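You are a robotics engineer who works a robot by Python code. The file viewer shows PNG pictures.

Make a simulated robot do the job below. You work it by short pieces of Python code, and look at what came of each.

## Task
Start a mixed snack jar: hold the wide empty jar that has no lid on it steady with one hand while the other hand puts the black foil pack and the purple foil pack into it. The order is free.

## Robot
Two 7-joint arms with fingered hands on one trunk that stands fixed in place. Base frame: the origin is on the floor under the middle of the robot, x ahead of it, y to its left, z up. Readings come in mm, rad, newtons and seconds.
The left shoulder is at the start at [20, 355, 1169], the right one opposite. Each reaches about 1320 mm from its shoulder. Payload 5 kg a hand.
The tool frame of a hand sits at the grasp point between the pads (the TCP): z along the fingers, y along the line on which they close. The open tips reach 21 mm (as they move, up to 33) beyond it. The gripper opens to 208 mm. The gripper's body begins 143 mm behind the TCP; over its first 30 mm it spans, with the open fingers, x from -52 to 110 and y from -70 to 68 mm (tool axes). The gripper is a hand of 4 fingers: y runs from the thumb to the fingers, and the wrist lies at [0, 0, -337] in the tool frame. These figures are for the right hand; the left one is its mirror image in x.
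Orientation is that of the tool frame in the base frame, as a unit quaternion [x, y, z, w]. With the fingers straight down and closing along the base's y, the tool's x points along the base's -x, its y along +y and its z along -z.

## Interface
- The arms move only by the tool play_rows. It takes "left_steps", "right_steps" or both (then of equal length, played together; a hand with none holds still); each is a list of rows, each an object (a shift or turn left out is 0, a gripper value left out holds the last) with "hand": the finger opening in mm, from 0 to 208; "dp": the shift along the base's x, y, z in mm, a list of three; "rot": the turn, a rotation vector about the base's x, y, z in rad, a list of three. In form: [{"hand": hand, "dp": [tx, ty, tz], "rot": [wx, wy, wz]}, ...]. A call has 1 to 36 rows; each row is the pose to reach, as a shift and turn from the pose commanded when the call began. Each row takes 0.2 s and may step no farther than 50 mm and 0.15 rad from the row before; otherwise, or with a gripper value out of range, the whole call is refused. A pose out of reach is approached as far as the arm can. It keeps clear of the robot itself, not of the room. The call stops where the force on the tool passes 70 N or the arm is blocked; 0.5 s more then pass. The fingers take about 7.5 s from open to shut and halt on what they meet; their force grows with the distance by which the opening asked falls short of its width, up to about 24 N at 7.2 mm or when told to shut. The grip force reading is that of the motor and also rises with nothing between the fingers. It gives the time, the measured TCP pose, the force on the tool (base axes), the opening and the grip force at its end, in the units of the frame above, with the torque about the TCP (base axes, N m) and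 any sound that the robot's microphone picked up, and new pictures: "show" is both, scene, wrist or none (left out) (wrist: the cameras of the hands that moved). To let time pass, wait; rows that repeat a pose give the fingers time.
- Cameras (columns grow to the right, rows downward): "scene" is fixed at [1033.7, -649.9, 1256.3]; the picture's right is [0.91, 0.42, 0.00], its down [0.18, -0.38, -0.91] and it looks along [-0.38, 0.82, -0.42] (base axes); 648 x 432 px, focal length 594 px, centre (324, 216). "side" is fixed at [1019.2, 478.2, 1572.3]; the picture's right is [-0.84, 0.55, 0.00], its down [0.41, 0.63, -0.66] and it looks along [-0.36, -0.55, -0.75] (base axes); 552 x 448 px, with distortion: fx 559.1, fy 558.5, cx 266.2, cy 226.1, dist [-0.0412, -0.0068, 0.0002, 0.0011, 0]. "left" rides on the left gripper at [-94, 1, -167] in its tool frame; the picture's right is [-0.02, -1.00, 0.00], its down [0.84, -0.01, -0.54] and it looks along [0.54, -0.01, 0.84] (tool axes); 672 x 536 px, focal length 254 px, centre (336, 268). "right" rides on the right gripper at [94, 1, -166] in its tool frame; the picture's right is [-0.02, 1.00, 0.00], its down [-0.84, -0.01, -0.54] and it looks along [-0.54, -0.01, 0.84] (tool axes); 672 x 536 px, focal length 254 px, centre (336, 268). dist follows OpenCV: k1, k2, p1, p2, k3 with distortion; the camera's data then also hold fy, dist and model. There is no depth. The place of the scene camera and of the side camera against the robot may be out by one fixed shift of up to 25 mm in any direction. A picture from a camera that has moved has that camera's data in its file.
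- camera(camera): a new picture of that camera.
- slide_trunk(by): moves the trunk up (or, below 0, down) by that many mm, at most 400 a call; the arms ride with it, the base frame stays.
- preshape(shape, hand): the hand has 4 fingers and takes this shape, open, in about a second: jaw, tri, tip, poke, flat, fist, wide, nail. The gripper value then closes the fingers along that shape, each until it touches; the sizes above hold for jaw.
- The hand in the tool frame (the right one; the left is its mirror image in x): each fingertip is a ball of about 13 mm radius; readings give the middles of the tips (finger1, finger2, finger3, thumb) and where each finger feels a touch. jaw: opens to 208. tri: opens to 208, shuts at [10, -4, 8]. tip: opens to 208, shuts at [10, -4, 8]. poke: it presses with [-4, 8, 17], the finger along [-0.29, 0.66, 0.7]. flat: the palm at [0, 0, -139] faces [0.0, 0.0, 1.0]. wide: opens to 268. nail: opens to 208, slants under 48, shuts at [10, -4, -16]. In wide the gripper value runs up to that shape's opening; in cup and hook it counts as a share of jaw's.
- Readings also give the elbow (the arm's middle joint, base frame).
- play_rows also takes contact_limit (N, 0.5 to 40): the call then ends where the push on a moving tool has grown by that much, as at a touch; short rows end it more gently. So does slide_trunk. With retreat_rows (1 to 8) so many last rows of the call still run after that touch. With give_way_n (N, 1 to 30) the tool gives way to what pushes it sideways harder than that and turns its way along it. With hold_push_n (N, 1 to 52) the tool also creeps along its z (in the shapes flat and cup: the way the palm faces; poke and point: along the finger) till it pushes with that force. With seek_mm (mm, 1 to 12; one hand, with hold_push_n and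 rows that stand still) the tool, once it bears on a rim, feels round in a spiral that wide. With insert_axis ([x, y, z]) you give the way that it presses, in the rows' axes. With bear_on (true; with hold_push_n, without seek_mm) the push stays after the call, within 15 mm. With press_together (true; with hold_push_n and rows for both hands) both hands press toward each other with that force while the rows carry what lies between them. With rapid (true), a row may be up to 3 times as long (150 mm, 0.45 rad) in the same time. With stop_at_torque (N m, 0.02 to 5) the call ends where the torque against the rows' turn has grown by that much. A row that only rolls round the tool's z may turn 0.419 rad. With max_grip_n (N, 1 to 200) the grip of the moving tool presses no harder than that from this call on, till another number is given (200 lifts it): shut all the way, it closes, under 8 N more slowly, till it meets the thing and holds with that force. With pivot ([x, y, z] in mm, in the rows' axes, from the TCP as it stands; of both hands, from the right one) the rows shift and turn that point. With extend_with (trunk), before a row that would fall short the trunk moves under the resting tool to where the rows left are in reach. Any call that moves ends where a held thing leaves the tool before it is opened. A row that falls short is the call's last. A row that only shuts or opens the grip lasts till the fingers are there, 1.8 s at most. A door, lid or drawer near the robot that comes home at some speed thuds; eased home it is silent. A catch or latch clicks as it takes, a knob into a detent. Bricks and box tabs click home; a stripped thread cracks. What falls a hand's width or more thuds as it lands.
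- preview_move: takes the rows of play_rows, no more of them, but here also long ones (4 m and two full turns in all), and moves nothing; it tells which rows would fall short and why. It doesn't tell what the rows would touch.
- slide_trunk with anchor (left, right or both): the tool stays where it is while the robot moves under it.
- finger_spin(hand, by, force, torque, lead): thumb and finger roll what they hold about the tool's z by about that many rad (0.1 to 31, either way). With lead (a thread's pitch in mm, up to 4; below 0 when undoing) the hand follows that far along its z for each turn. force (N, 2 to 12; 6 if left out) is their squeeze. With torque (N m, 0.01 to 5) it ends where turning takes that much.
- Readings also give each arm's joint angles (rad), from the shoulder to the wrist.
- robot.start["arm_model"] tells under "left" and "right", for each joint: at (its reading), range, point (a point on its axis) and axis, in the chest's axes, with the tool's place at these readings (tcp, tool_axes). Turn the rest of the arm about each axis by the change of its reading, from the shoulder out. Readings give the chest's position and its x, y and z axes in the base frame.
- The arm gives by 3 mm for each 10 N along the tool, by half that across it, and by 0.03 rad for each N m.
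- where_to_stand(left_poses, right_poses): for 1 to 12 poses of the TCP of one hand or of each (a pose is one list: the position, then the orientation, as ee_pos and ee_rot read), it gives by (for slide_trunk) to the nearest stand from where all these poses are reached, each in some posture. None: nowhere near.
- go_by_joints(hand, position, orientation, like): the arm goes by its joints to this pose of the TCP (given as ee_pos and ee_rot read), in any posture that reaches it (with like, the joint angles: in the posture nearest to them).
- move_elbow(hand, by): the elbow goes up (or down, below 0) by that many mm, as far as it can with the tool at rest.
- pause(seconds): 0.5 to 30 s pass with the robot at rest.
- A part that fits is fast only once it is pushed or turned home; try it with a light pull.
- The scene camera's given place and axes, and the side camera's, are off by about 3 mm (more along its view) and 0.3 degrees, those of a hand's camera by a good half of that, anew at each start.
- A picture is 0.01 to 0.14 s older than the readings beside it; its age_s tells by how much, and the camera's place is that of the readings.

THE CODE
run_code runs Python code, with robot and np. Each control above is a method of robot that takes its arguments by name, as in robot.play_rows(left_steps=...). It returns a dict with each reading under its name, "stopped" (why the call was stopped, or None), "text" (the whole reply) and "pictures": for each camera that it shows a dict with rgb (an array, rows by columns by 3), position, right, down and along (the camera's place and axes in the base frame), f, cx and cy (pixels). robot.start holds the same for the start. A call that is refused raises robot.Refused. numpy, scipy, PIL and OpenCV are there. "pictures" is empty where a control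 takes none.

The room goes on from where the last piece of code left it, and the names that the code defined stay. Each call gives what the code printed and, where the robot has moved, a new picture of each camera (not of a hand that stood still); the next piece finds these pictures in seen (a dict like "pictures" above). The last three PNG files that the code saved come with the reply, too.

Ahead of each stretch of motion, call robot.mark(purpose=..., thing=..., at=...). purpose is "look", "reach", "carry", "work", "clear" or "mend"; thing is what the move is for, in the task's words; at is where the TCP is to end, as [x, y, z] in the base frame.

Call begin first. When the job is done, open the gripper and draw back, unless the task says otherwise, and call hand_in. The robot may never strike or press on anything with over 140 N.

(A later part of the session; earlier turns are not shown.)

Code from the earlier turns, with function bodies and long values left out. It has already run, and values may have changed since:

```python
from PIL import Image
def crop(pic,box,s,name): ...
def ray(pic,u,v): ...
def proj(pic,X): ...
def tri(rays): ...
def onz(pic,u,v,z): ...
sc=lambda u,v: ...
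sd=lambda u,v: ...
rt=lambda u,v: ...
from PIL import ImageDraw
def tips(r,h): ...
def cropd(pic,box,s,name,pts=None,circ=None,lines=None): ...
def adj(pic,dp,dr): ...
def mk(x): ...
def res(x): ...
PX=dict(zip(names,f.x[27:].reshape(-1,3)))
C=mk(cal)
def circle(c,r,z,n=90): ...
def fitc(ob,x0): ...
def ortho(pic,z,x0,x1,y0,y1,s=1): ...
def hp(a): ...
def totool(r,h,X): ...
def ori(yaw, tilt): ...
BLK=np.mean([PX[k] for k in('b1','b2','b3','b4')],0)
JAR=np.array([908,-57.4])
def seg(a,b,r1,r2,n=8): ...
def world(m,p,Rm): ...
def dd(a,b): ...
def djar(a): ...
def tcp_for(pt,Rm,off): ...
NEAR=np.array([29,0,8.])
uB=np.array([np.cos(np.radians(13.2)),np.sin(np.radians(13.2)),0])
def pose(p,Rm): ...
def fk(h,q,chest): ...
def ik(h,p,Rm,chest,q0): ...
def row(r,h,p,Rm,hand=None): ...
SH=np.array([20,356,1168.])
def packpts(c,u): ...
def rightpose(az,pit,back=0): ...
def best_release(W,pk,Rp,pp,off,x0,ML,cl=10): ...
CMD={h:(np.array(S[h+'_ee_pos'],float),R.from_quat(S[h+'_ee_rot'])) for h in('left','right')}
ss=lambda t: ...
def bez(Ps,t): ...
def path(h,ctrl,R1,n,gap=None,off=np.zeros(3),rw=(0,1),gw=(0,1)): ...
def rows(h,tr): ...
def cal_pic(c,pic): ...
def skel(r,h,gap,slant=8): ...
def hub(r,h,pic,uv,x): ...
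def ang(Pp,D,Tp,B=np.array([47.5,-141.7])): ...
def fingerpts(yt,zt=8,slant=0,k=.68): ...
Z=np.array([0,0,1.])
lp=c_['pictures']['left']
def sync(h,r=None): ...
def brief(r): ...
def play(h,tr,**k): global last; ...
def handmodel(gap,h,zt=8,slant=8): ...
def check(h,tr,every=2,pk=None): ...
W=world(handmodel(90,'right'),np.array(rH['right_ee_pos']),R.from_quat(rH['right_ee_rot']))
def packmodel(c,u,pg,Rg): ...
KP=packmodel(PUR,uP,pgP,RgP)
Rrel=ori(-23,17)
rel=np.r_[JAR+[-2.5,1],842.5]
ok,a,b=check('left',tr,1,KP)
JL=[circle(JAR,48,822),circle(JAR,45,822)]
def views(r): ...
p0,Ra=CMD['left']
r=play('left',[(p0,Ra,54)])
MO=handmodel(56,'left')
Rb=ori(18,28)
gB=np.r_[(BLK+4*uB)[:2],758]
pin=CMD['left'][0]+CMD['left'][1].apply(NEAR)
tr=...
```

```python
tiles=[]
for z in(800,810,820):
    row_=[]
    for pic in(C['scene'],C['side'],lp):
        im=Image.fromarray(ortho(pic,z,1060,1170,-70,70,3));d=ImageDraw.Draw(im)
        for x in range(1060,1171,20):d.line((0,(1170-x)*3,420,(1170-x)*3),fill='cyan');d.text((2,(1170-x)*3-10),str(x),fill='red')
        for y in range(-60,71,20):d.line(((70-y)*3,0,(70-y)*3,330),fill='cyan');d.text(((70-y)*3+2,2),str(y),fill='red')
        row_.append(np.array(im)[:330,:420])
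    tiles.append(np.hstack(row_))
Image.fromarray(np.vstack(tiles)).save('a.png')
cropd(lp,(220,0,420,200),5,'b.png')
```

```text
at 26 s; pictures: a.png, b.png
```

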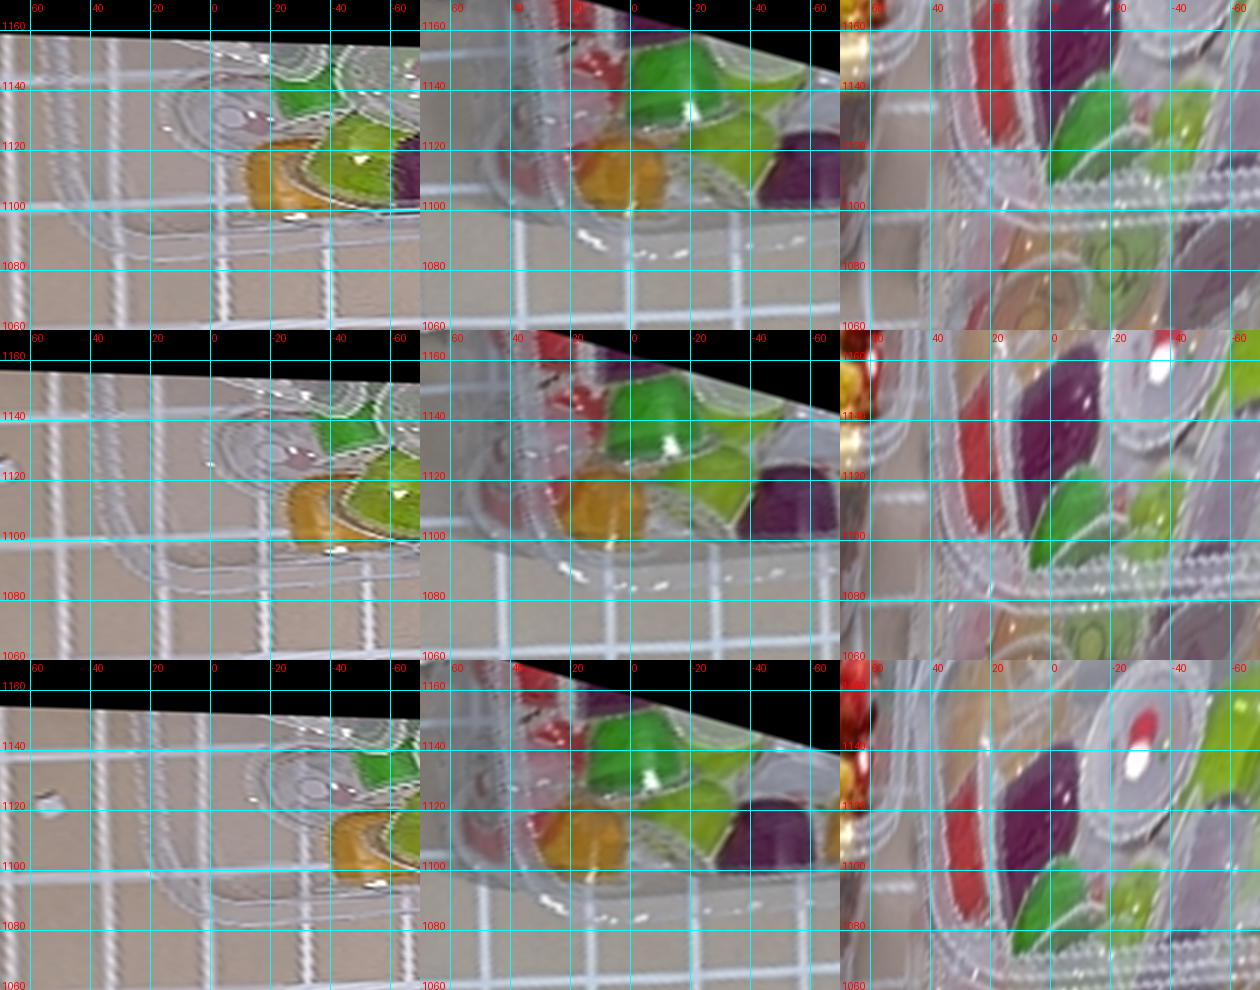

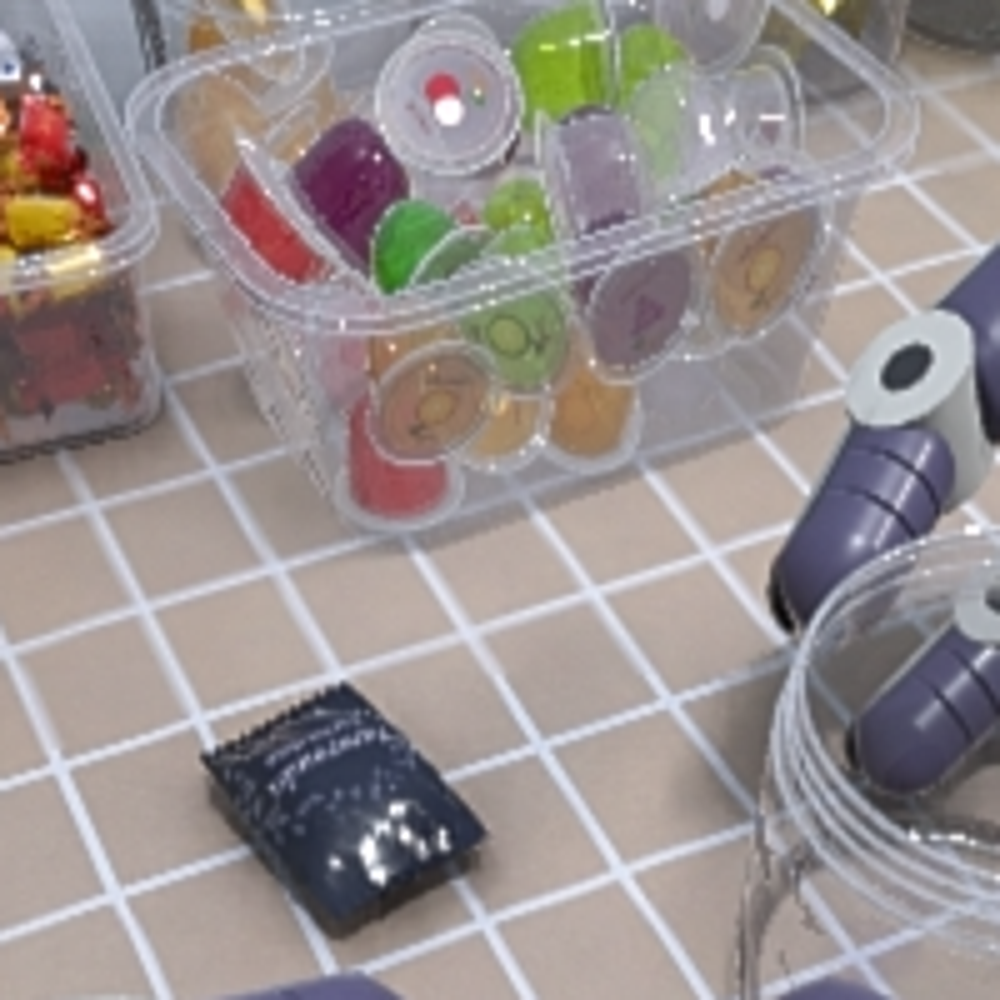

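```python
ol=np.array([(1090,-120),(1086,-60),(1082,-10),(1081,8),(1085,22),(1093,31),(1105,36),(1140,40)],float)
TUB=[]
for z,ins in[(810,0),(805,0),(795,9),(780,11),(765,13),(748,15)]:
    o2=ol+np.array([[1,0],[1,0],[1,0],[1,-.2],[.85,-.6],[.6,-.85],[.2,-1],[0,-1]])*ins
    for a,b in zip(o2,o2[1:]):TUB.append(seg(np.r_[a,z],np.r_[b,z],0,0,6))
TUB=np.vstack(TUB)
Wn=W[(W[:,0]>920)&(W[:,1]>-160)]
MO=handmodel(56,'left');MOs=MO[(MO[:,1]<0)&(MO[:,2]>-150)]
out=[]
for yaw in(13,18,23,28,33,38):
    best=[]
    for t in(18,21,24,27,30,33,36):
        for du in(-12,-9,-6,-3,0,3):
            for roll in(0,):
                Rb=ori(yaw,t);pb=tcp_for(np.r_[(BLK+du*uB)[:2],757],Rb,NEAR);L=world(MOs,pb,Rb)
                rc=np.linalg.norm(pb+Rb.apply([0,0,-337])-SH)
                if rc>963:continue
                tb=min(dd(L+[0,0,k,0],TUB) for k in(0,10,20,30))
                a=min(dd(L,Wn),djar(L));best.append((round(min(a,tb),1),t,du,round(a,1),round(tb,1),round(rc)))
    print(yaw,sorted(best,reverse=True)[:4])
```

```text
13 [(np.float64(4.8), 18, -12, np.float64(6.4), np.float64(4.8), 962), (np.float64(3.6), 21, -9, np.float64(5.3), np.float64(3.6), 950), (np.float64(3.4), 21, -12, np.float64(3.4), np.float64(6.4), 948), (np.float64(2.4), 24, -6, np.float64(3.9), np.float64(2.4), 939)]
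18 [(np.float64(3.6), 24, -12, np.float64(3.6), np.float64(4.6), 940), (np.float64(2.3), 21, -12, np.float64(6.9), np.float64(2.3), 952), (np.float64(2.1), 27, -9, np.float64(2.1), np.float64(4.0), 930), (np.float64(1.7), 24, -9, np.float64(5.6), np.float64(1.7), 942)]
23 [(np.float64(2.6), 27, -12, np.float64(4.1), np.float64(2.6), 935), (np.float64(2.2), 30, -9, np.float64(2.8), np.float64(2.2), 926), (np.float64(1.6), 33, -6, np.float64(1.6), np.float64(1.6), 919), (np.float64(0.6), 36, -3, np.float64(0.6), np.float64(1.4), 911)]
28 [(np.float64(2.1), 33, -12, np.float64(2.1), np.float64(3.9), 925), (np.float64(2.1), 30, -12, np.float64(5.9), np.float64(2.1), 934), (np.float64(1.2), 33, -9, np.float64(4.0), np.float64(1.2), 927), (np.float64(0.7), 36, -6, np.float64(1.7), np.float64(0.7), 921)]
33 [(np.float64(2.2), 33, -12, np.float64(6.4), np.float64(2.2), 936), (np.float64(1.9), 36, -12, np.float64(1.9), np.float64(4.0), 929), (np.float64(1.4), 36, -9, np.float64(4.3), np.float64(1.4), 931), (np.float64(0.5), 30, -12, np.float64(11.0), np.float64(0.5), 944)]
38 [(np.float64(2.7), 36, -12, np.float64(6.8), np.float64(2.7), 943), (np.float64(1.0), 33, -12, np.float64(11.8), np.float64(1.0), 949), (np.float64(0.1), 36, -9, np.float64(8.9), np.float64(0.1), 945), (np.float64(-0.4), 30, -12, np.float64(16.8), np.float64(-0.4), 955)]
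at 26 s; pictures: none, as the robot has not moved
```

```python
vB=np.array([-uB[1],uB[0],0])
def bpose(yaw,t,du,gap,z=757,stand=35.5):
    Rb=ori(yaw,t);yv=Rb.apply([0,1,0]);c=np.r_[(BLK+du*uB)[:2],z]
    tipm=c-yv*stand/(yv@vB);return tcp_for(tipm+yv*(gap/2+13),Rb,NEAR),Rb
for gap in(52,70,90):
  MO=handmodel(gap,'left');MOs=MO[(MO[:,1]<0)&(MO[:,2]>-120)]
  for yaw in(-8,-3,2,7,13):
    best=[]
    for t in(18,20,23,26,30,34):
        for du in(-8,-5,-2,1,4,7):
            pb,Rb=bpose(yaw,t,du,gap);L=world(MOs,pb,Rb)
            rc=np.linalg.norm(pb+Rb.apply([0,0,-337])-SH)
            if rc>965:continue
            tb=min(dd(L+[0,0,k,0],TUB) for k in(0,10,20,30))
            a=min(dd(L,Wn),djar(L));best.append((round(float(min(a,tb)),1),t,du,round(float(a),1),round(float(tb),1),round(rc)))
    print(gap,yaw,sorted(best,reverse=True)[:3])
```

```text
52 -8 [(4.7, 18, 1, 4.7, 5.4, 962), (3.9, 23, 4, 3.9, 4.4, 937), (3.6, 20, 1, 3.6, 6.2, 951)]
52 -3 [(5.5, 18, -2, 5.5, 5.7, 961), (4.0, 20, -2, 4.0, 6.5, 950), (3.8, 20, 1, 6.0, 3.8, 952)]
52 2 [(6.1, 18, -5, 6.1, 6.3, 960), (4.5, 20, -2, 6.5, 4.5, 952), (4.4, 20, -5, 4.4, 7.1, 949)]
52 7 [(6.2, 18, -8, 7.3, 6.2, 960), (5.4, 20, -8, 5.4, 7.3, 950), (4.7, 23, -5, 4.7, 6.2, 937)]
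52 13 [(5.4, 23, -8, 6.2, 5.4, 940), (4.8, 26, -5, 4.8, 4.8, 929), (3.2, 20, -8, 9.3, 3.2, 954)]
70 -8 [(6.3, 18, -2, 6.3, 8.3, 958), (6.2, 20, 1, 7.2, 6.2, 950), (6.0, 23, 1, 6.0, 7.2, 933)]
70 -3 [(6.5, 20, -2, 7.0, 6.5, 948), (6.2, 18, -5, 6.2, 8.3, 956), (5.7, 18, -2, 8.4, 5.7, 959)]
70 2 [(7.2, 20, -5, 7.5, 7.2, 946), (6.8, 18, -8, 6.8, 9.2, 954), (6.5, 18, -5, 9.2, 6.5, 957)]
70 7 [(7.7, 20, -8, 8.2, 7.7, 946), (6.6, 23, -5, 7.4, 6.6, 933), (6.6, 18, -8, 10.1, 6.6, 956)]
70 13 [(6.2, 23, -8, 8.9, 6.2, 935), (5.6, 26, -5, 7.6, 5.6, 924), (5.6, 26, -8, 5.6, 8.1, 921)]
90 -8 [(9.7, 23, -2, 9.7, 10.0, 929), (9.4, 18, -5, 9.4, 11.2, 954), (9.3, 26, -2, 9.3, 10.5, 913)]
90 -3 [(9.1, 20, -5, 9.4, 9.1, 943), (8.8, 18, -8, 8.8, 11.0, 951), (8.3, 18, -5, 10.5, 8.3, 954)]
90 2 [(9.4, 18, -8, 10.4, 9.4, 951), (9.0, 20, -8, 9.0, 10.1, 940), (7.8, 23, -5, 8.8, 7.8, 927)]
90 7 [(8.7, 23, -8, 8.7, 9.0, 926), (8.3, 20, -8, 11.3, 8.3, 941), (7.2, 18, -8, 13.2, 7.2, 952)]
90 13 [(8.7, 26, -8, 8.7, 8.7, 916), (7.1, 23, -8, 11.8, 7.1, 929), (6.4, 30, -5, 6.4, 7.8, 901)]
at 26 s; pictures: none, as the robot has not moved
```

```python
pb,Rb=bpose(6,20,-7.5,68);gB=pb+Rb.apply(NEAR)
pin=CMD['left'][0]+CMD['left'][1].apply(NEAR)
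tr=path('left',[pin+np.array([0,25,72]),gB+np.array([-22,22,140]),gB+26*Z+7*vB],Rb,14,gap=68,off=NEAR,rw=(.1,.7),gw=(.3,.5))
ok,a,b=check('left',tr+[(pb,Rb,68)],2)
print([round(dd(world(handmodel(g,'left'),p,Rm),TUB)) for p,Rm,g in tr+[(pb,Rb,68)]])
assert ok and a>7 and b>5
robot.mark(purpose='reach',thing='black foil pack',at=[float(v) for v in pb])
r=play('left',tr,show='both')
TL=[np.c_[ol,np.full(len(ol),809)],np.array([PX[k] for k in('b1','b2','b3','b4','b1')])]
cropd(r['pictures']['left'],(230,110,520,340),4,'b.png',tips(r,'left'),13,TL)
cropd(cal_pic('scene',r['pictures']['scene']),(420,230,648,432),5,'c.png',None,None,TL)
```

```text
[908. -52. 854.] 54 hand 14 jar 14 pack 99 low 836.0
[915. -32. 875.] 54 hand 29 jar 39 pack 99 low 857.0
[934.   3. 886.] 63 hand 52 jar 50 pack 99 low 868.0
[961.  41. 873.] 68 hand 48 jar 40 pack 99 low 855.0
[985.  67. 840.] 68 hand 44 jar 44 pack 99 low 821.0
[998.  73. 801.] 68 hand 30 jar 38 pack 99 low 783.0
[1002.   72.  783.] 68 hand 23 jar 32 pack 99 low 765.0
26.9 0.091 7.7 6.7 1000000000.0 every row is in reach
left fingertips at the last pose, as now bent (base frame): [[1054.0, 110.0, 775.0], [999.0, 105.0, 757.0], [1008.0, 26.0, 756.0], [1062.0, 31.0, 777.0]]
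[106, 109, 112, 114, 114, 115, 105, 87, 66, 46, 27, 16, 12, 11, 10]
stopped None
time_s 29.0
left_ee_pos [1025.0, 74.0, 799.7]
left_ee_rot [-0.054, 0.984, 0.007, 0.171]
left_contact_force [0.4, 0.6, 0.0]
left_ft_torque [0.02, -0.01, 0.01]
left_finger_gap 67.6
left_finger_force 0.0
left_fingertips [[-29.0, 46.9, 8.9], [29.0, 47.3, 8.3], [29.5, -46.9, 8.4], [-28.8, -47.6, 8.1]]
right_ee_pos [907.0, -63.8, 788.7]
right_ee_rot [-0.578, 0.645, 0.336, 0.37]
right_contact_force [-0.6, 0.9, 0.1]
right_ft_torque [0.0, 0.0, -0.01]
right_finger_gap 90.6
right_finger_force 9.2
right_fingertips [[28.6, 56.6, 8.5], [-28.5, 57.1, 7.4], [-29.1, -58.3, 8.2], [29.1, -58.4, 8.5]]
right_touch [[28.1, 46.8, 11.2], [-28.1, 47.1, 8.2], [-26.8, -48.4, 6.3], [29.3, -48.4, 8.8]]
aim [1026.717   74.312  800.436] rot err [-0.005  0.005  0.004]
[[1050.029  123.92   800.878]
 [ 995.512  118.276  781.887]
 [1005.31    24.586  782.067]
 [1059.837   29.933  802.007]]
at 29 s; pictures: scene, left, side, b.png, c.png
```

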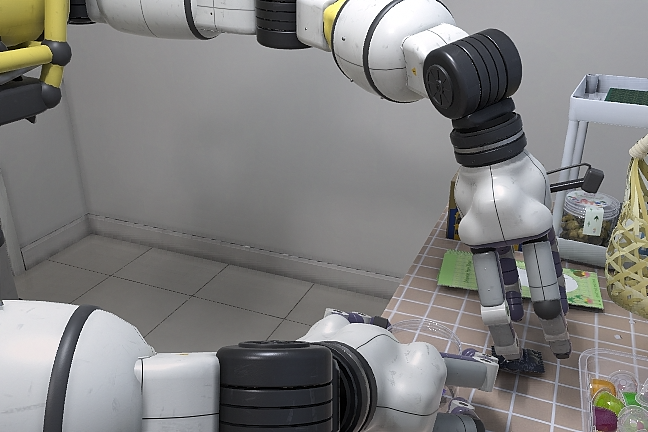

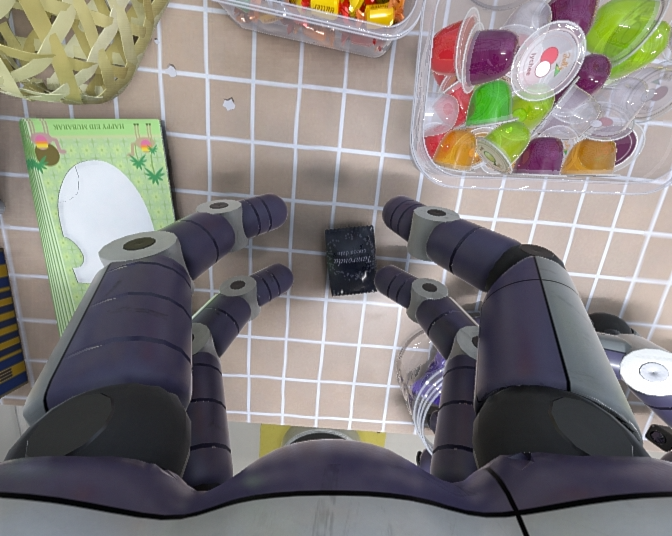

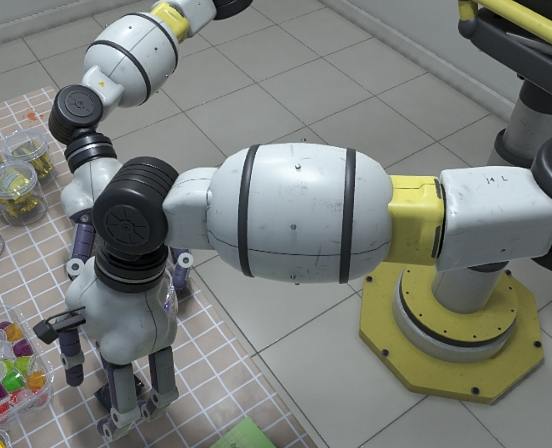

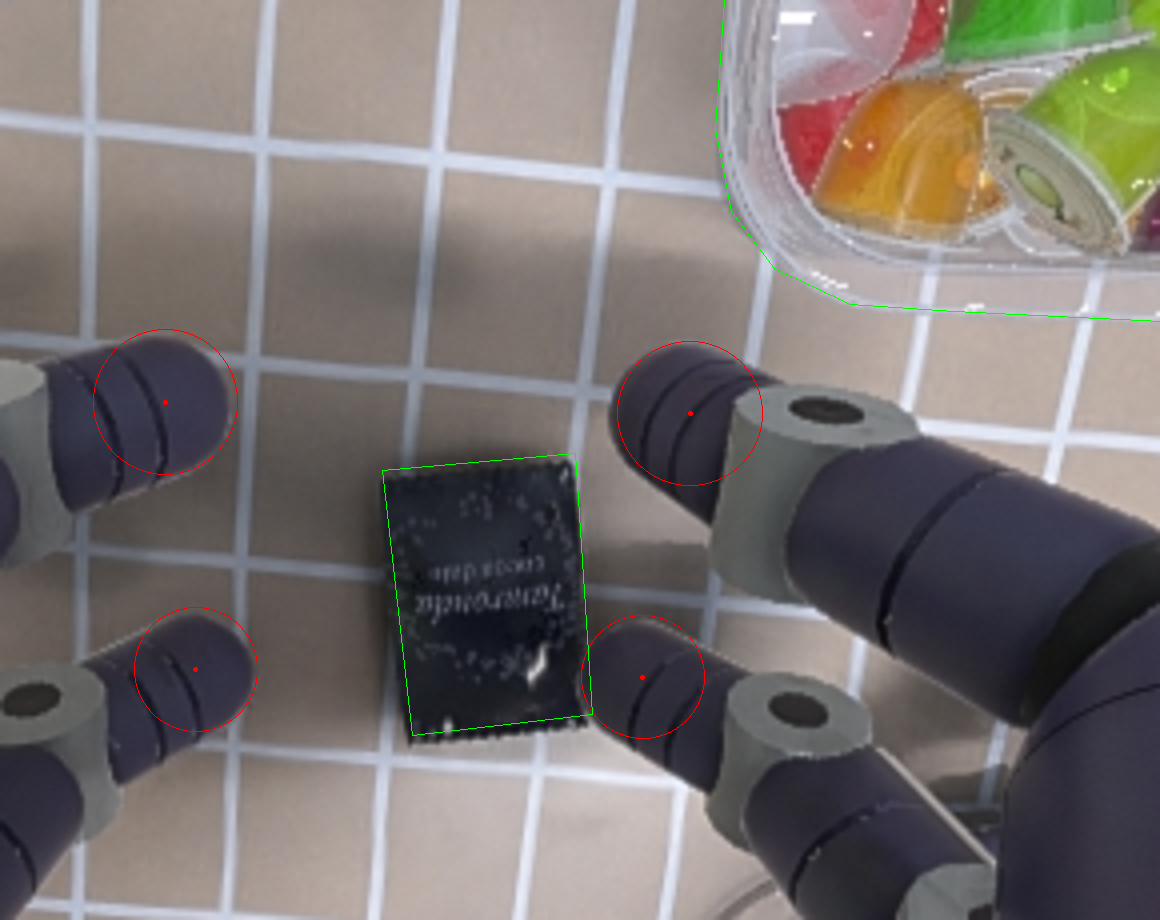

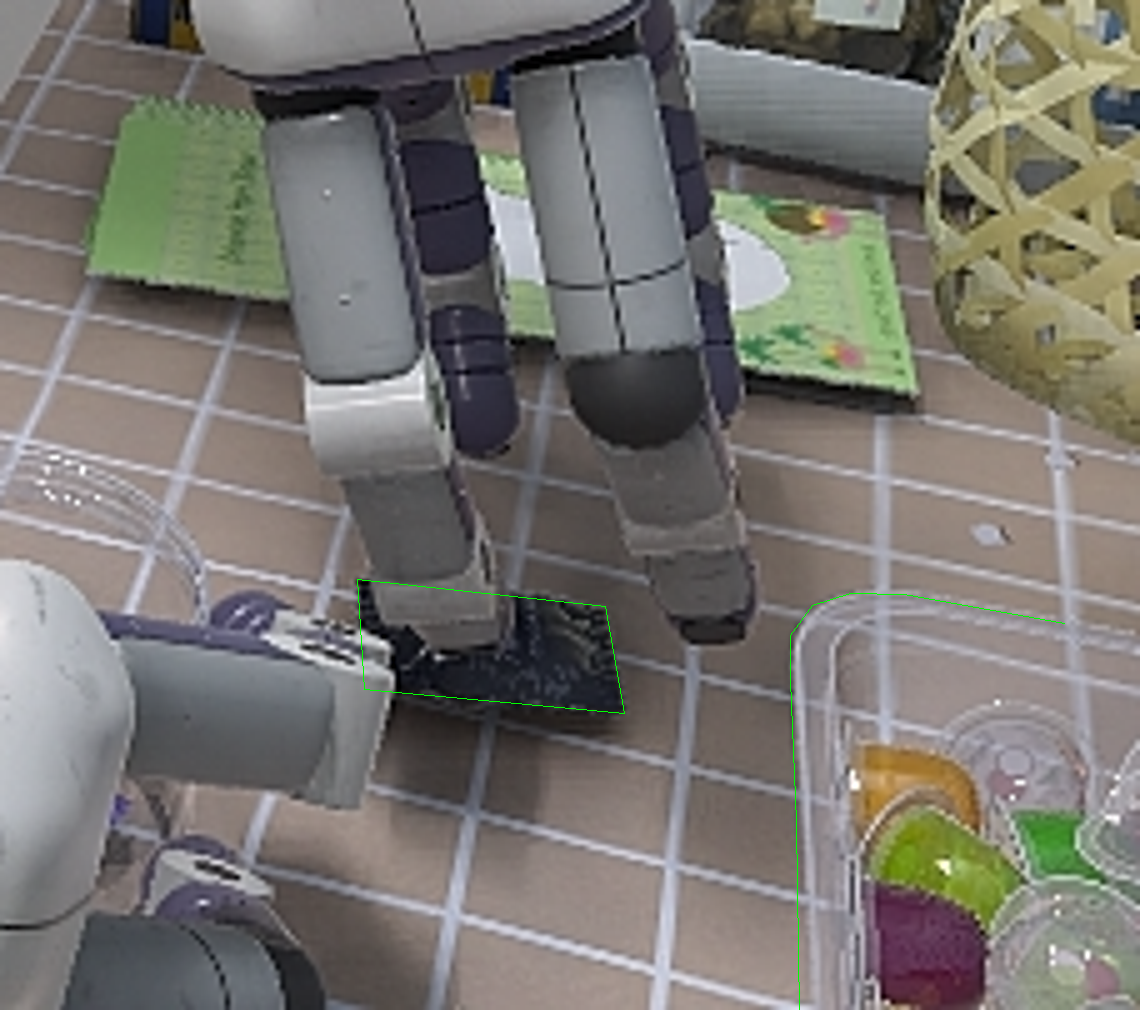

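```python
tr=[(pb+d,Rb,None) for d in[20*Z+4*vB,14*Z+1.5*vB,9*Z,5*Z,2.5*Z,.5*Z,-1.5*Z,-3*Z]]
r=play('left',tr,contact_limit=2.5)
zt=tips(r,'left')[1:3,2].mean();tc=r.get('left_touch') or [None]*4
if zt<760 and tc[0] is None and tc[3] is None:
    p0,Ra=CMD['left'];r=play('left',[(p0,Ra,24)],max_grip_n=5)
cropd(robot.camera(camera='left')['pictures']['left'],(260,180,420,330),7,'b.png',tips(r,'left'),13,TL)
```

```text
stopped stopped in row 8 (left hand): the force on the tool changed by as much as was asked; the commanded pose now lies on the row's line, as far along as the tool got
time_s 31.2
left_ee_pos [1028.7, 67.4, 774.4]
left_ee_rot [-0.05, 0.983, 0.009, 0.176]
left_contact_force [-0.3, 0.2, -0.3]
left_ft_torque [0.02, 0.03, 0.03]
left_finger_gap 67.7
left_finger_force 0.1
left_fingertips [[-29.0, 46.9, 8.9], [28.5, 47.0, 7.8], [29.5, -46.9, 8.4], [-28.8, -47.6, 8.1]]
left_touch [None, [37.3, 45.3, 24.6], None, None]
right_ee_pos [907.0, -63.9, 788.7]
right_ee_rot [-0.578, 0.645, 0.336, 0.37]
right_contact_force [-0.6, -0.1, 0.4]
right_ft_torque [-0.02, 0.03, -0.05]
right_finger_gap 90.6
right_finger_force 9.3
right_fingertips [[28.6, 56.6, 8.5], [-28.5, 57.1, 7.4], [-29.1, -58.3, 8.2], [29.1, -58.4, 8.5]]
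right_touch [[27.9, 46.4, 10.5], [-27.5, 47.1, 7.8], [-26.7, -47.9, 5.6], [29.4, -47.3, 8.4]]
stopped in row 8 (left hand) the force on the tool changed by as much as was asked; the commanded pose now lies on the row's line, as far along as the tool got
aim [1028.315   67.497  771.436] rot err [ 0.001 -0.005 -0.003]
[[1054.071  117.131  776.119]
 [1000.031  111.721  757.2  ]
 [1008.834   18.232  756.282]
 [1063.198   23.072  776.791]]
stopped None
time_s 32.9
left_ee_pos [1028.8, 67.4, 774.6]
left_ee_rot [-0.05, 0.983, 0.009, 0.176]
left_contact_force [-1.0, -0.4, 1.5]
left_mean force [0.1, -0.03, 0.35]
left_ft_torque [0.04, 0.01, 0.01]
left_finger_gap 23.7
left_finger_force 0.2
left_fingertips [[-29.1, 25.7, 7.5], [29.3, 25.2, 9.0], [28.3, -24.7, 9.0], [-29.3, -24.5, 7.8]]
left_touch [None, [37.6, 23.1, 23.9], None, None]
right_ee_pos [907.0, -63.9, 788.8]
right_ee_rot [-0.579, 0.644, 0.336, 0.37]
right_contact_force [-0.4, -0.1, 0.3]
right_mean force [-0.09, -0.05, 0.14]
right_ft_torque [0.02, 0.0, 0.01]
right_finger_gap 90.6
right_finger_force 9.5
right_fingertips [[28.6, 56.6, 8.5], [-28.5, 57.1, 7.4], [-29.1, -58.3, 8.2], [29.1, -58.4, 8.5]]
right_touch [[28.3, 47.6, 11.1], [-28.8, 46.9, 7.7], [-26.3, -47.7, 5.9], [29.1, -47.8, 9.5]]
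aim [1028.7   67.4  774.4] rot err [0. 0. 0.]
[[1055.932   96.001  777.665]
 [1002.011   90.     755.995]
 [1008.008   40.453  756.338]
 [1061.317   46.09   777.448]]
at 33 s; pictures: scene, left, side, b.png
```

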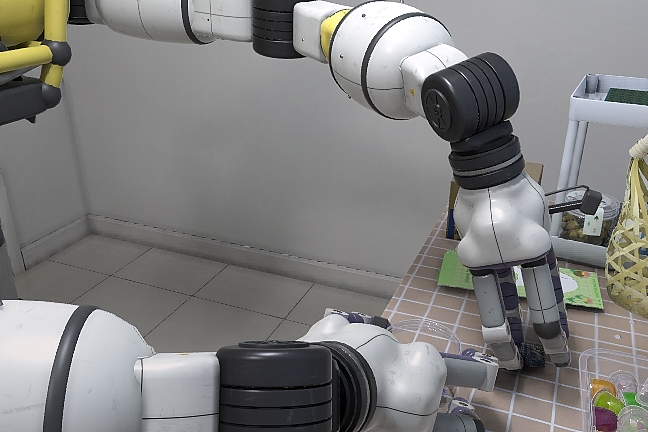

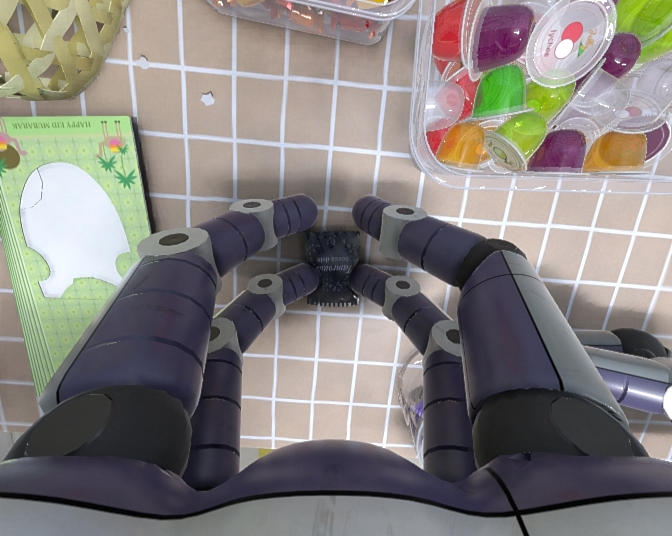

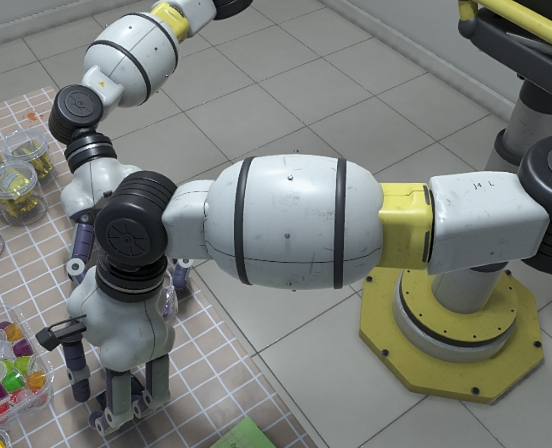

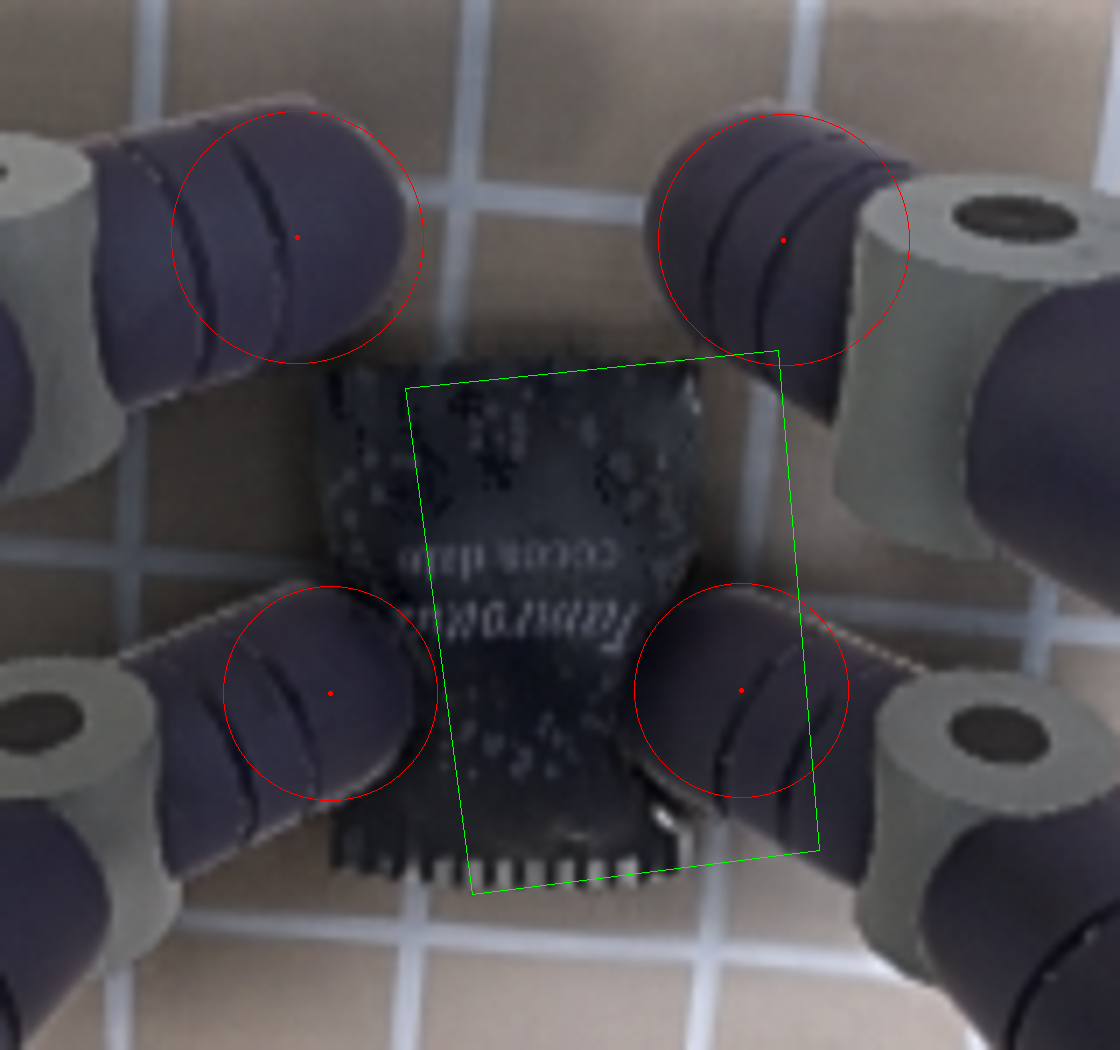

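```python
pgB,RgB=CMD['left'];pin=pgB+RgB.apply(NEAR)
u6=np.array([np.cos(np.radians(6)),np.sin(np.radians(6)),0]);cB=np.r_[(pin+7*u6)[:2],750]
KB=packmodel(cB,u6,pgB,RgB)
ML=np.vstack([handmodel(48,'left'),handmodel(24,'left')[:136]])
for y0,t0 in[(-20,18),(0,22),(10,25)]:
    f_,x,e=best_release(W,packpts(cB,u6),RgB,pgB,NEAR,np.array([-6,0,842,y0,t0,0.]),ML,11);print('    ',round(f_),x.round(1),e.round())
tr=path('left',[pin+22*Z,pin+48*Z+np.array([-6,2,0])],RgB,6,off=NEAR)
ok,a,b=check('left',tr,2,KB);assert ok and a>7 and b>8
robot.mark(purpose='carry',thing='black foil pack',at=[float(v) for v in tcp_for(np.r_[JAR+[-7,2],842],ori(-18,20),NEAR)])
r=play('left',tr,show='both')
cropd(r['pictures']['left'],(260,180,420,330),6,'b.png');cropd(r['pictures']['scene'],(440,260,600,400),6,'c.png')
```

```text
826 [ -5.9   2.2 841.9 -18.1  14.    3.2] [ 11.   4.   5. 917. 821.  26.]
     826 [ -7.9   0.5 843.1  -0.3  28.8   3.6] [ 11.   5.   6. 836. 824.  12.]
     826 [ -7.8  -0.4 842.4   7.9  26.2   3.4] [ 11.   4.   5. 857. 824.   7.]
[1004.   65.  769.] None hand 21 jar 28 pack 72 low 750.0
[1001.   66.  792.] None hand 32 jar 37 pack 71 low 773.0
[999.  67. 805.] None hand 39 jar 42 pack 70 low 787.0
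11.9 0 16.4 25.7 70.2 every row is in reach
left fingertips at the last pose, as now bent (base frame): [[1051.0, 98.0, 826.0], [997.0, 92.0, 806.0], [1002.0, 42.0, 805.0], [1056.0, 48.0, 826.0]]
stopped None
time_s 34.7
left_ee_pos [1024.6, 69.9, 822.5]
left_ee_rot [-0.05, 0.983, 0.009, 0.177]
left_contact_force [0.1, 1.0, -0.3]
left_ft_torque [-0.04, 0.0, -0.01]
left_finger_gap 24.9
left_finger_force 0.0
left_fingertips [[-29.1, 25.7, 7.5], [28.5, 24.9, 8.0], [29.0, -24.4, 8.5], [-29.3, -24.5, 7.8]]
right_ee_pos [907.0, -63.9, 788.8]
right_ee_rot [-0.578, 0.645, 0.336, 0.37]
right_contact_force [0.5, 0.1, -0.2]
right_ft_torque [0.02, -0.02, -0.01]
right_finger_gap 90.6
right_finger_force 9.7
right_fingertips [[28.6, 56.6, 8.5], [-28.5, 57.1, 7.4], [-29.1, -58.3, 8.2], [29.1, -58.4, 8.5]]
right_touch [[27.5, 47.4, 10.5], [-28.0, 46.7, 8.0], [-27.5, -48.1, 5.9], [29.3, -47.9, 9.0]]
aim [1022.8   69.4  822.6] rot err [ 0.    -0.002 -0.   ]
[[1051.726   98.5    825.621]
 [ 998.277   92.244  805.061]
 [1002.987   43.169  804.418]
 [1057.111   48.589  825.41 ]]
at 35 s; pictures: scene, left, side, b.png, c.png
```

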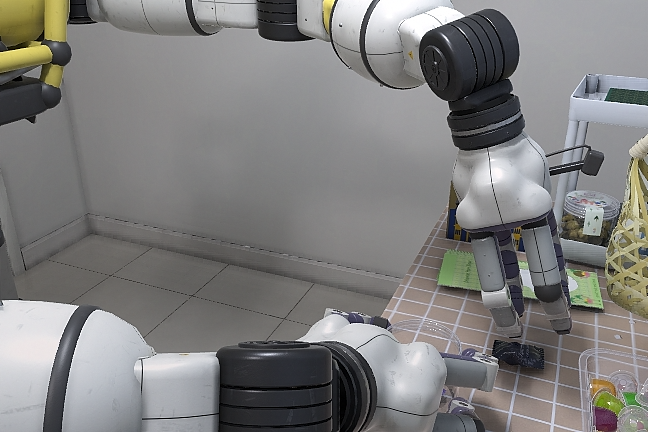

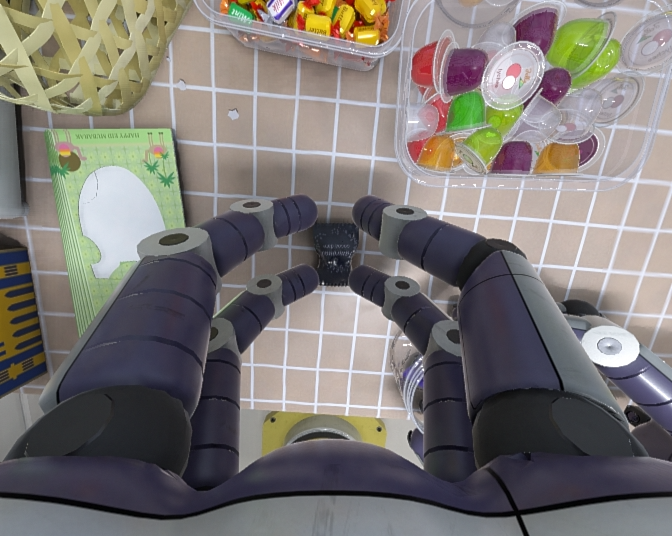

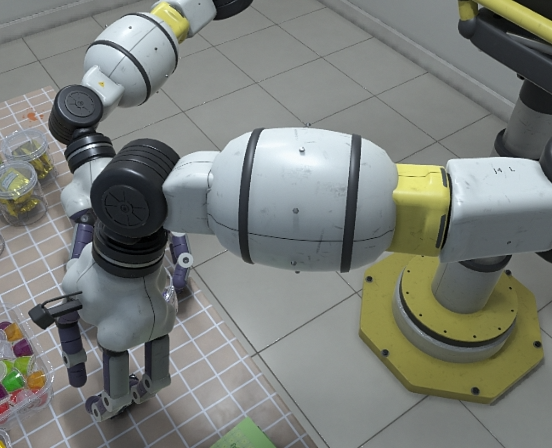

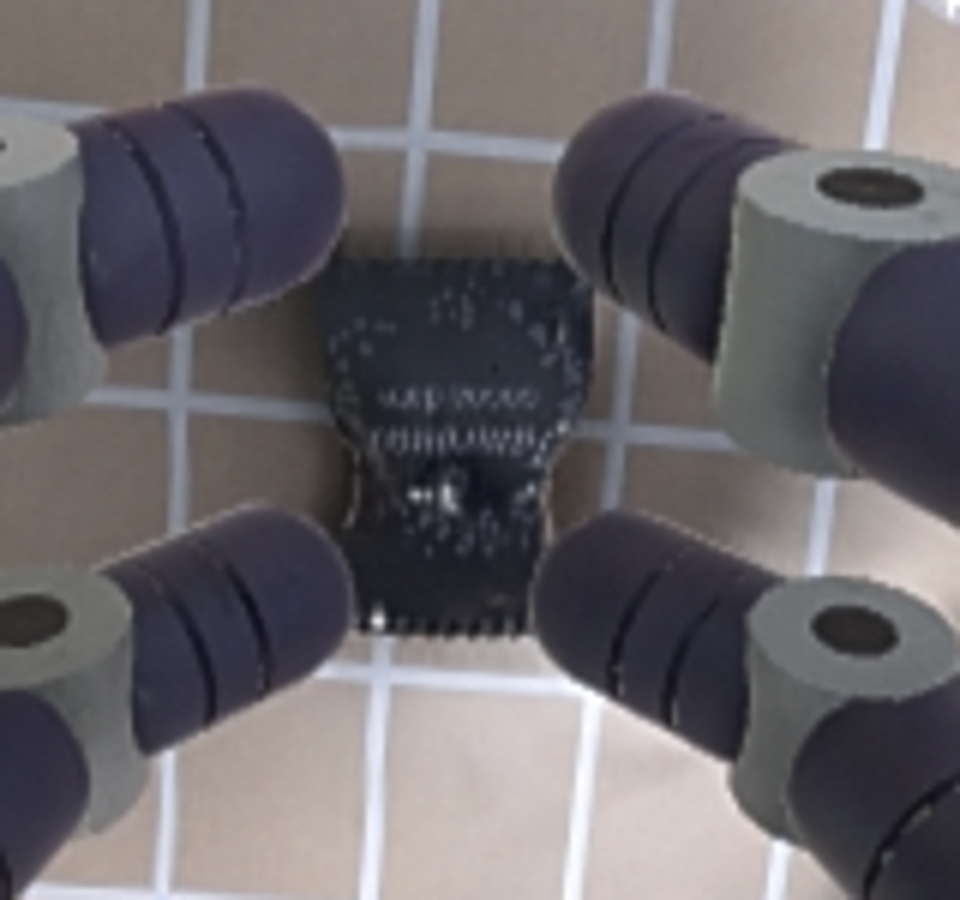

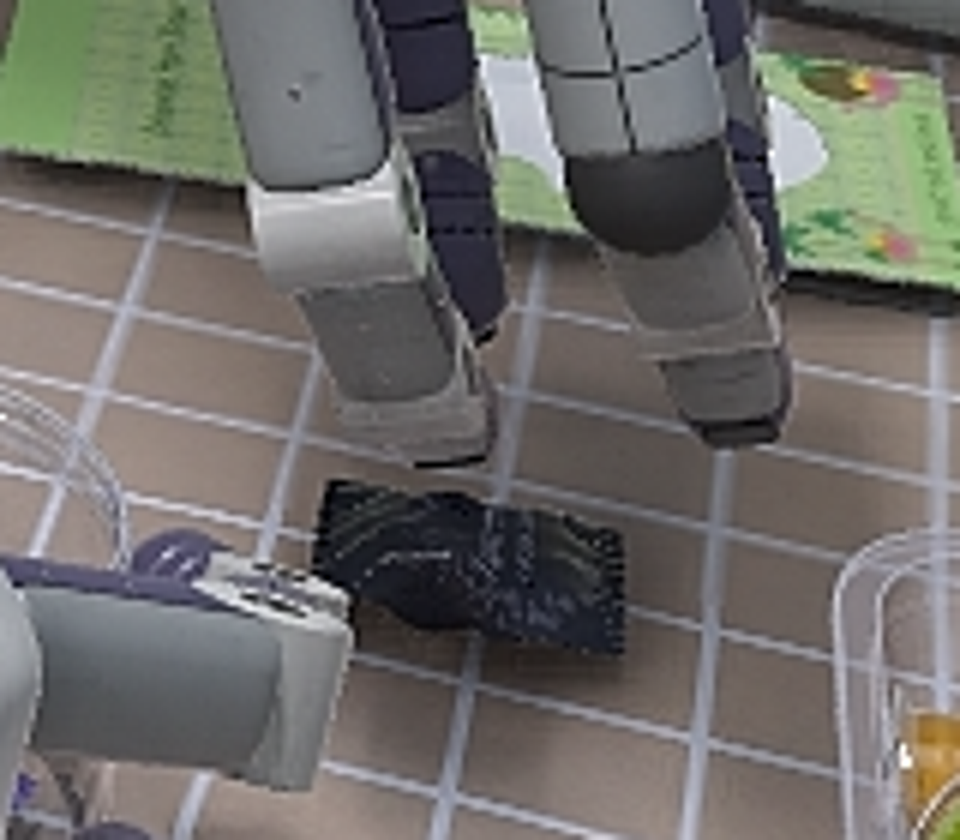

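```python
lp2=r['pictures']['left'];scn=cal_pic('scene',r['pictures']['scene'])
A=[onz(lp2,260+u/6,180+v/6,750) for u,v in[(322,256),(592,260),(352,490),(548,490),(440,634)]];print(np.array(A))
B=[onz(scn,440+u/6,260+v/6,750) for u,v in[(328,480),(625,532),(623,656),(308,590)]];print(np.array(B))
waist=(A[2]+A[3])/2;print(waist)
MO=handmodel(46,'left');MOs=MO[(MO[:,1]<0)&(MO[:,2]>-150)]
for yaw in(4,8,12,16):
    o=[]
    for t in(20,26,32,38,44):
        Rb=ori(yaw,t);pb=tcp_for(np.r_[1007,65,757],Rb,NEAR);L=world(MOs,pb,Rb)
        o.append((t,round(dd(L,Wn)),round(djar(L)),round(min(dd(L+[0,0,k,0],TUB) for k in(0,10,20,30)))))
    print(yaw,o)
```

```text
[[1041.682   95.399  750.   ]
 [1046.206   49.889  750.   ]
 [1002.159   86.354  750.   ]
 [1006.      52.288  750.   ]
 [ 977.883   68.152  750.   ]]
[[ 977.374   85.236  750.   ]
 [1042.462   93.545  750.   ]
 [1046.829   47.721  750.   ]
 [ 980.546   42.182  750.   ]]
[1004.079   69.321  750.   ]
4 [(20, 11, 23, 9), (26, 7, 16, 12), (32, 3, 8, 14), (38, 1, 1, 17), (44, 1, -5, 19)]
8 [(20, 14, 27, 5), (26, 8, 19, 10), (32, 2, 11, 13), (38, -3, 3, 16), (44, -4, -5, 19)]
12 [(20, 16, 32, 2), (26, 10, 23, 7), (32, 3, 15, 11), (38, -3, 5, 15), (44, -8, -4, 19)]
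16 [(20, 20, 36, 0), (26, 13, 27, 4), (32, 6, 18, 9), (38, -1, 8, 14), (44, -8, -1, 17)]
at 35 s; pictures: none, as the robot has not moved
```

```python
Rb=ori(6,25);gB=np.array([1007.,67,757]);pb=tcp_for(gB,Rb,NEAR)
robot.mark(purpose='mend',thing='black foil pack',at=[float(v) for v in pb])
tr=path('left',[gB+30*Z,gB+7*Z],Rb,6,gap=47,off=NEAR,rw=(0,.8),gw=(0,.5))
tr+=[(pb+k*Z,Rb,47) for k in(4,2,0.5,-1,-2.5,-4)]
ok,a,b=check('left',tr,3);assert ok and a>6 and b>8
r=play('left',tr,contact_limit=2.5)
zt=tips(r,'left')[1:3,2].mean();tc=r.get('left_touch') or [None]*4
if zt<759 and tc[0] is None and tc[3] is None:
    p0,Ra=CMD['left'];r=play('left',[(p0,Ra,10)],max_grip_n=5)
cropd(robot.camera(camera='left')['pictures']['left'],(260,180,420,330),7,'b.png')
```

```text
[1005.   67.  786.] 47 hand 25 jar 32 pack 99 low 767.0
[1007.   67.  764.] 47 hand 13 jar 21 pack 99 low 746.0
[1007.   67.  758.] 47 hand 10 jar 20 pack 99 low 739.0
[1007.   67.  753.] 47 hand 7 jar 19 pack 99 low 735.0
9.7 0.025 7.0 18.8 1000000000.0 every row is in reach
left fingertips at the last pose, as now bent (base frame): [[1055.0, 98.0, 778.0], [1003.0, 92.0, 754.0], [1008.0, 42.0, 754.0], [1061.0, 48.0, 778.0]]
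stopped stopped in row 12 (left hand): the force on the tool changed by as much as was asked; the commanded pose now lies on the row's line, as far along as the tool got
time_s 38.2
left_ee_pos [1028.5, 70.6, 776.3]
left_ee_rot [-0.051, 0.975, 0.013, 0.215]
left_contact_force [-1.0, -0.9, 0.6]
left_ft_torque [-0.02, 0.0, 0.02]
left_finger_gap 47.4
left_finger_force 0.1
left_fingertips [[-29.2, 35.9, 8.2], [29.4, 35.2, 7.4], [29.1, -36.2, 7.7], [-29.1, -35.6, 7.5]]
left_touch [None, None, [37.1, -33.8, 23.0], None]
right_ee_pos [907.0, -63.9, 788.7]
right_ee_rot [-0.578, 0.645, 0.336, 0.37]
right_contact_force [1.0, -0.2, -0.2]
right_ft_torque [-0.01, 0.04, -0.03]
right_finger_gap 90.6
right_finger_force 8.9
right_fingertips [[28.6, 56.6, 8.5], [-28.5, 57.1, 7.4], [-29.1, -58.3, 8.2], [29.1, -58.4, 8.5]]
right_touch [[28.3, 47.3, 11.7], [-27.7, 47.7, 8.4], [-27.1, -48.5, 5.0], [29.5, -48.6, 8.9]]
stopped in row 12 (left hand) the force on the tool changed by as much as was asked; the commanded pose now lies on the row's line, as far along as the tool got
aim [1029.777   69.394  772.506] rot err [0.003 0.002 0.001]
[[1054.503  109.431  781.269]
 [1001.367  103.194  757.338]
 [1009.266   32.232  756.947]
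 [1061.634   38.284  781.618]]
stopped None
time_s 39.7
left_ee_pos [1028.5, 70.7, 776.4]
left_ee_rot [-0.051, 0.975, 0.013, 0.215]
left_contact_force [-1.2, 1.5, 1.9]
left_mean force [0.15, 0.02, 0.75]
left_ft_torque [-0.01, 0.03, 0.01]
left_finger_gap 11.2
left_finger_force 0.0
left_fingertips [[-28.4, 17.8, 8.1], [29.2, 16.7, 8.4], [29.4, -18.8, 7.4], [-29.3, -17.1, 8.0]]
left_touch [None, None, [36.8, -15.4, 23.2], None]
right_ee_pos [907.0, -63.9, 788.8]
right_ee_rot [-0.579, 0.644, 0.336, 0.37]
right_contact_force [0.7, -0.2, -0.4]
right_mean force [-0.33, -0.25, 0.02]
right_ft_torque [0.02, 0.02, 0.0]
right_finger_gap 90.6
right_finger_force 9.0
right_fingertips [[28.6, 56.6, 8.5], [-28.5, 57.1, 7.4], [-29.1, -58.3, 8.2], [29.1, -58.4, 8.5]]
right_touch [[27.9, 46.6, 10.8], [-28.5, 47.6, 8.0], [-27.2, -47.9, 6.1], [28.8, -49.3, 8.9]]
aim [1028.5   70.6  776.3] rot err [0. 0. 0.]
[[1055.642   91.451  781.062]
 [1003.91    84.963  756.551]
 [1007.041   49.594  757.253]
 [1060.079   56.824  781.412]]
at 40 s; pictures: scene, left, side, b.png
```

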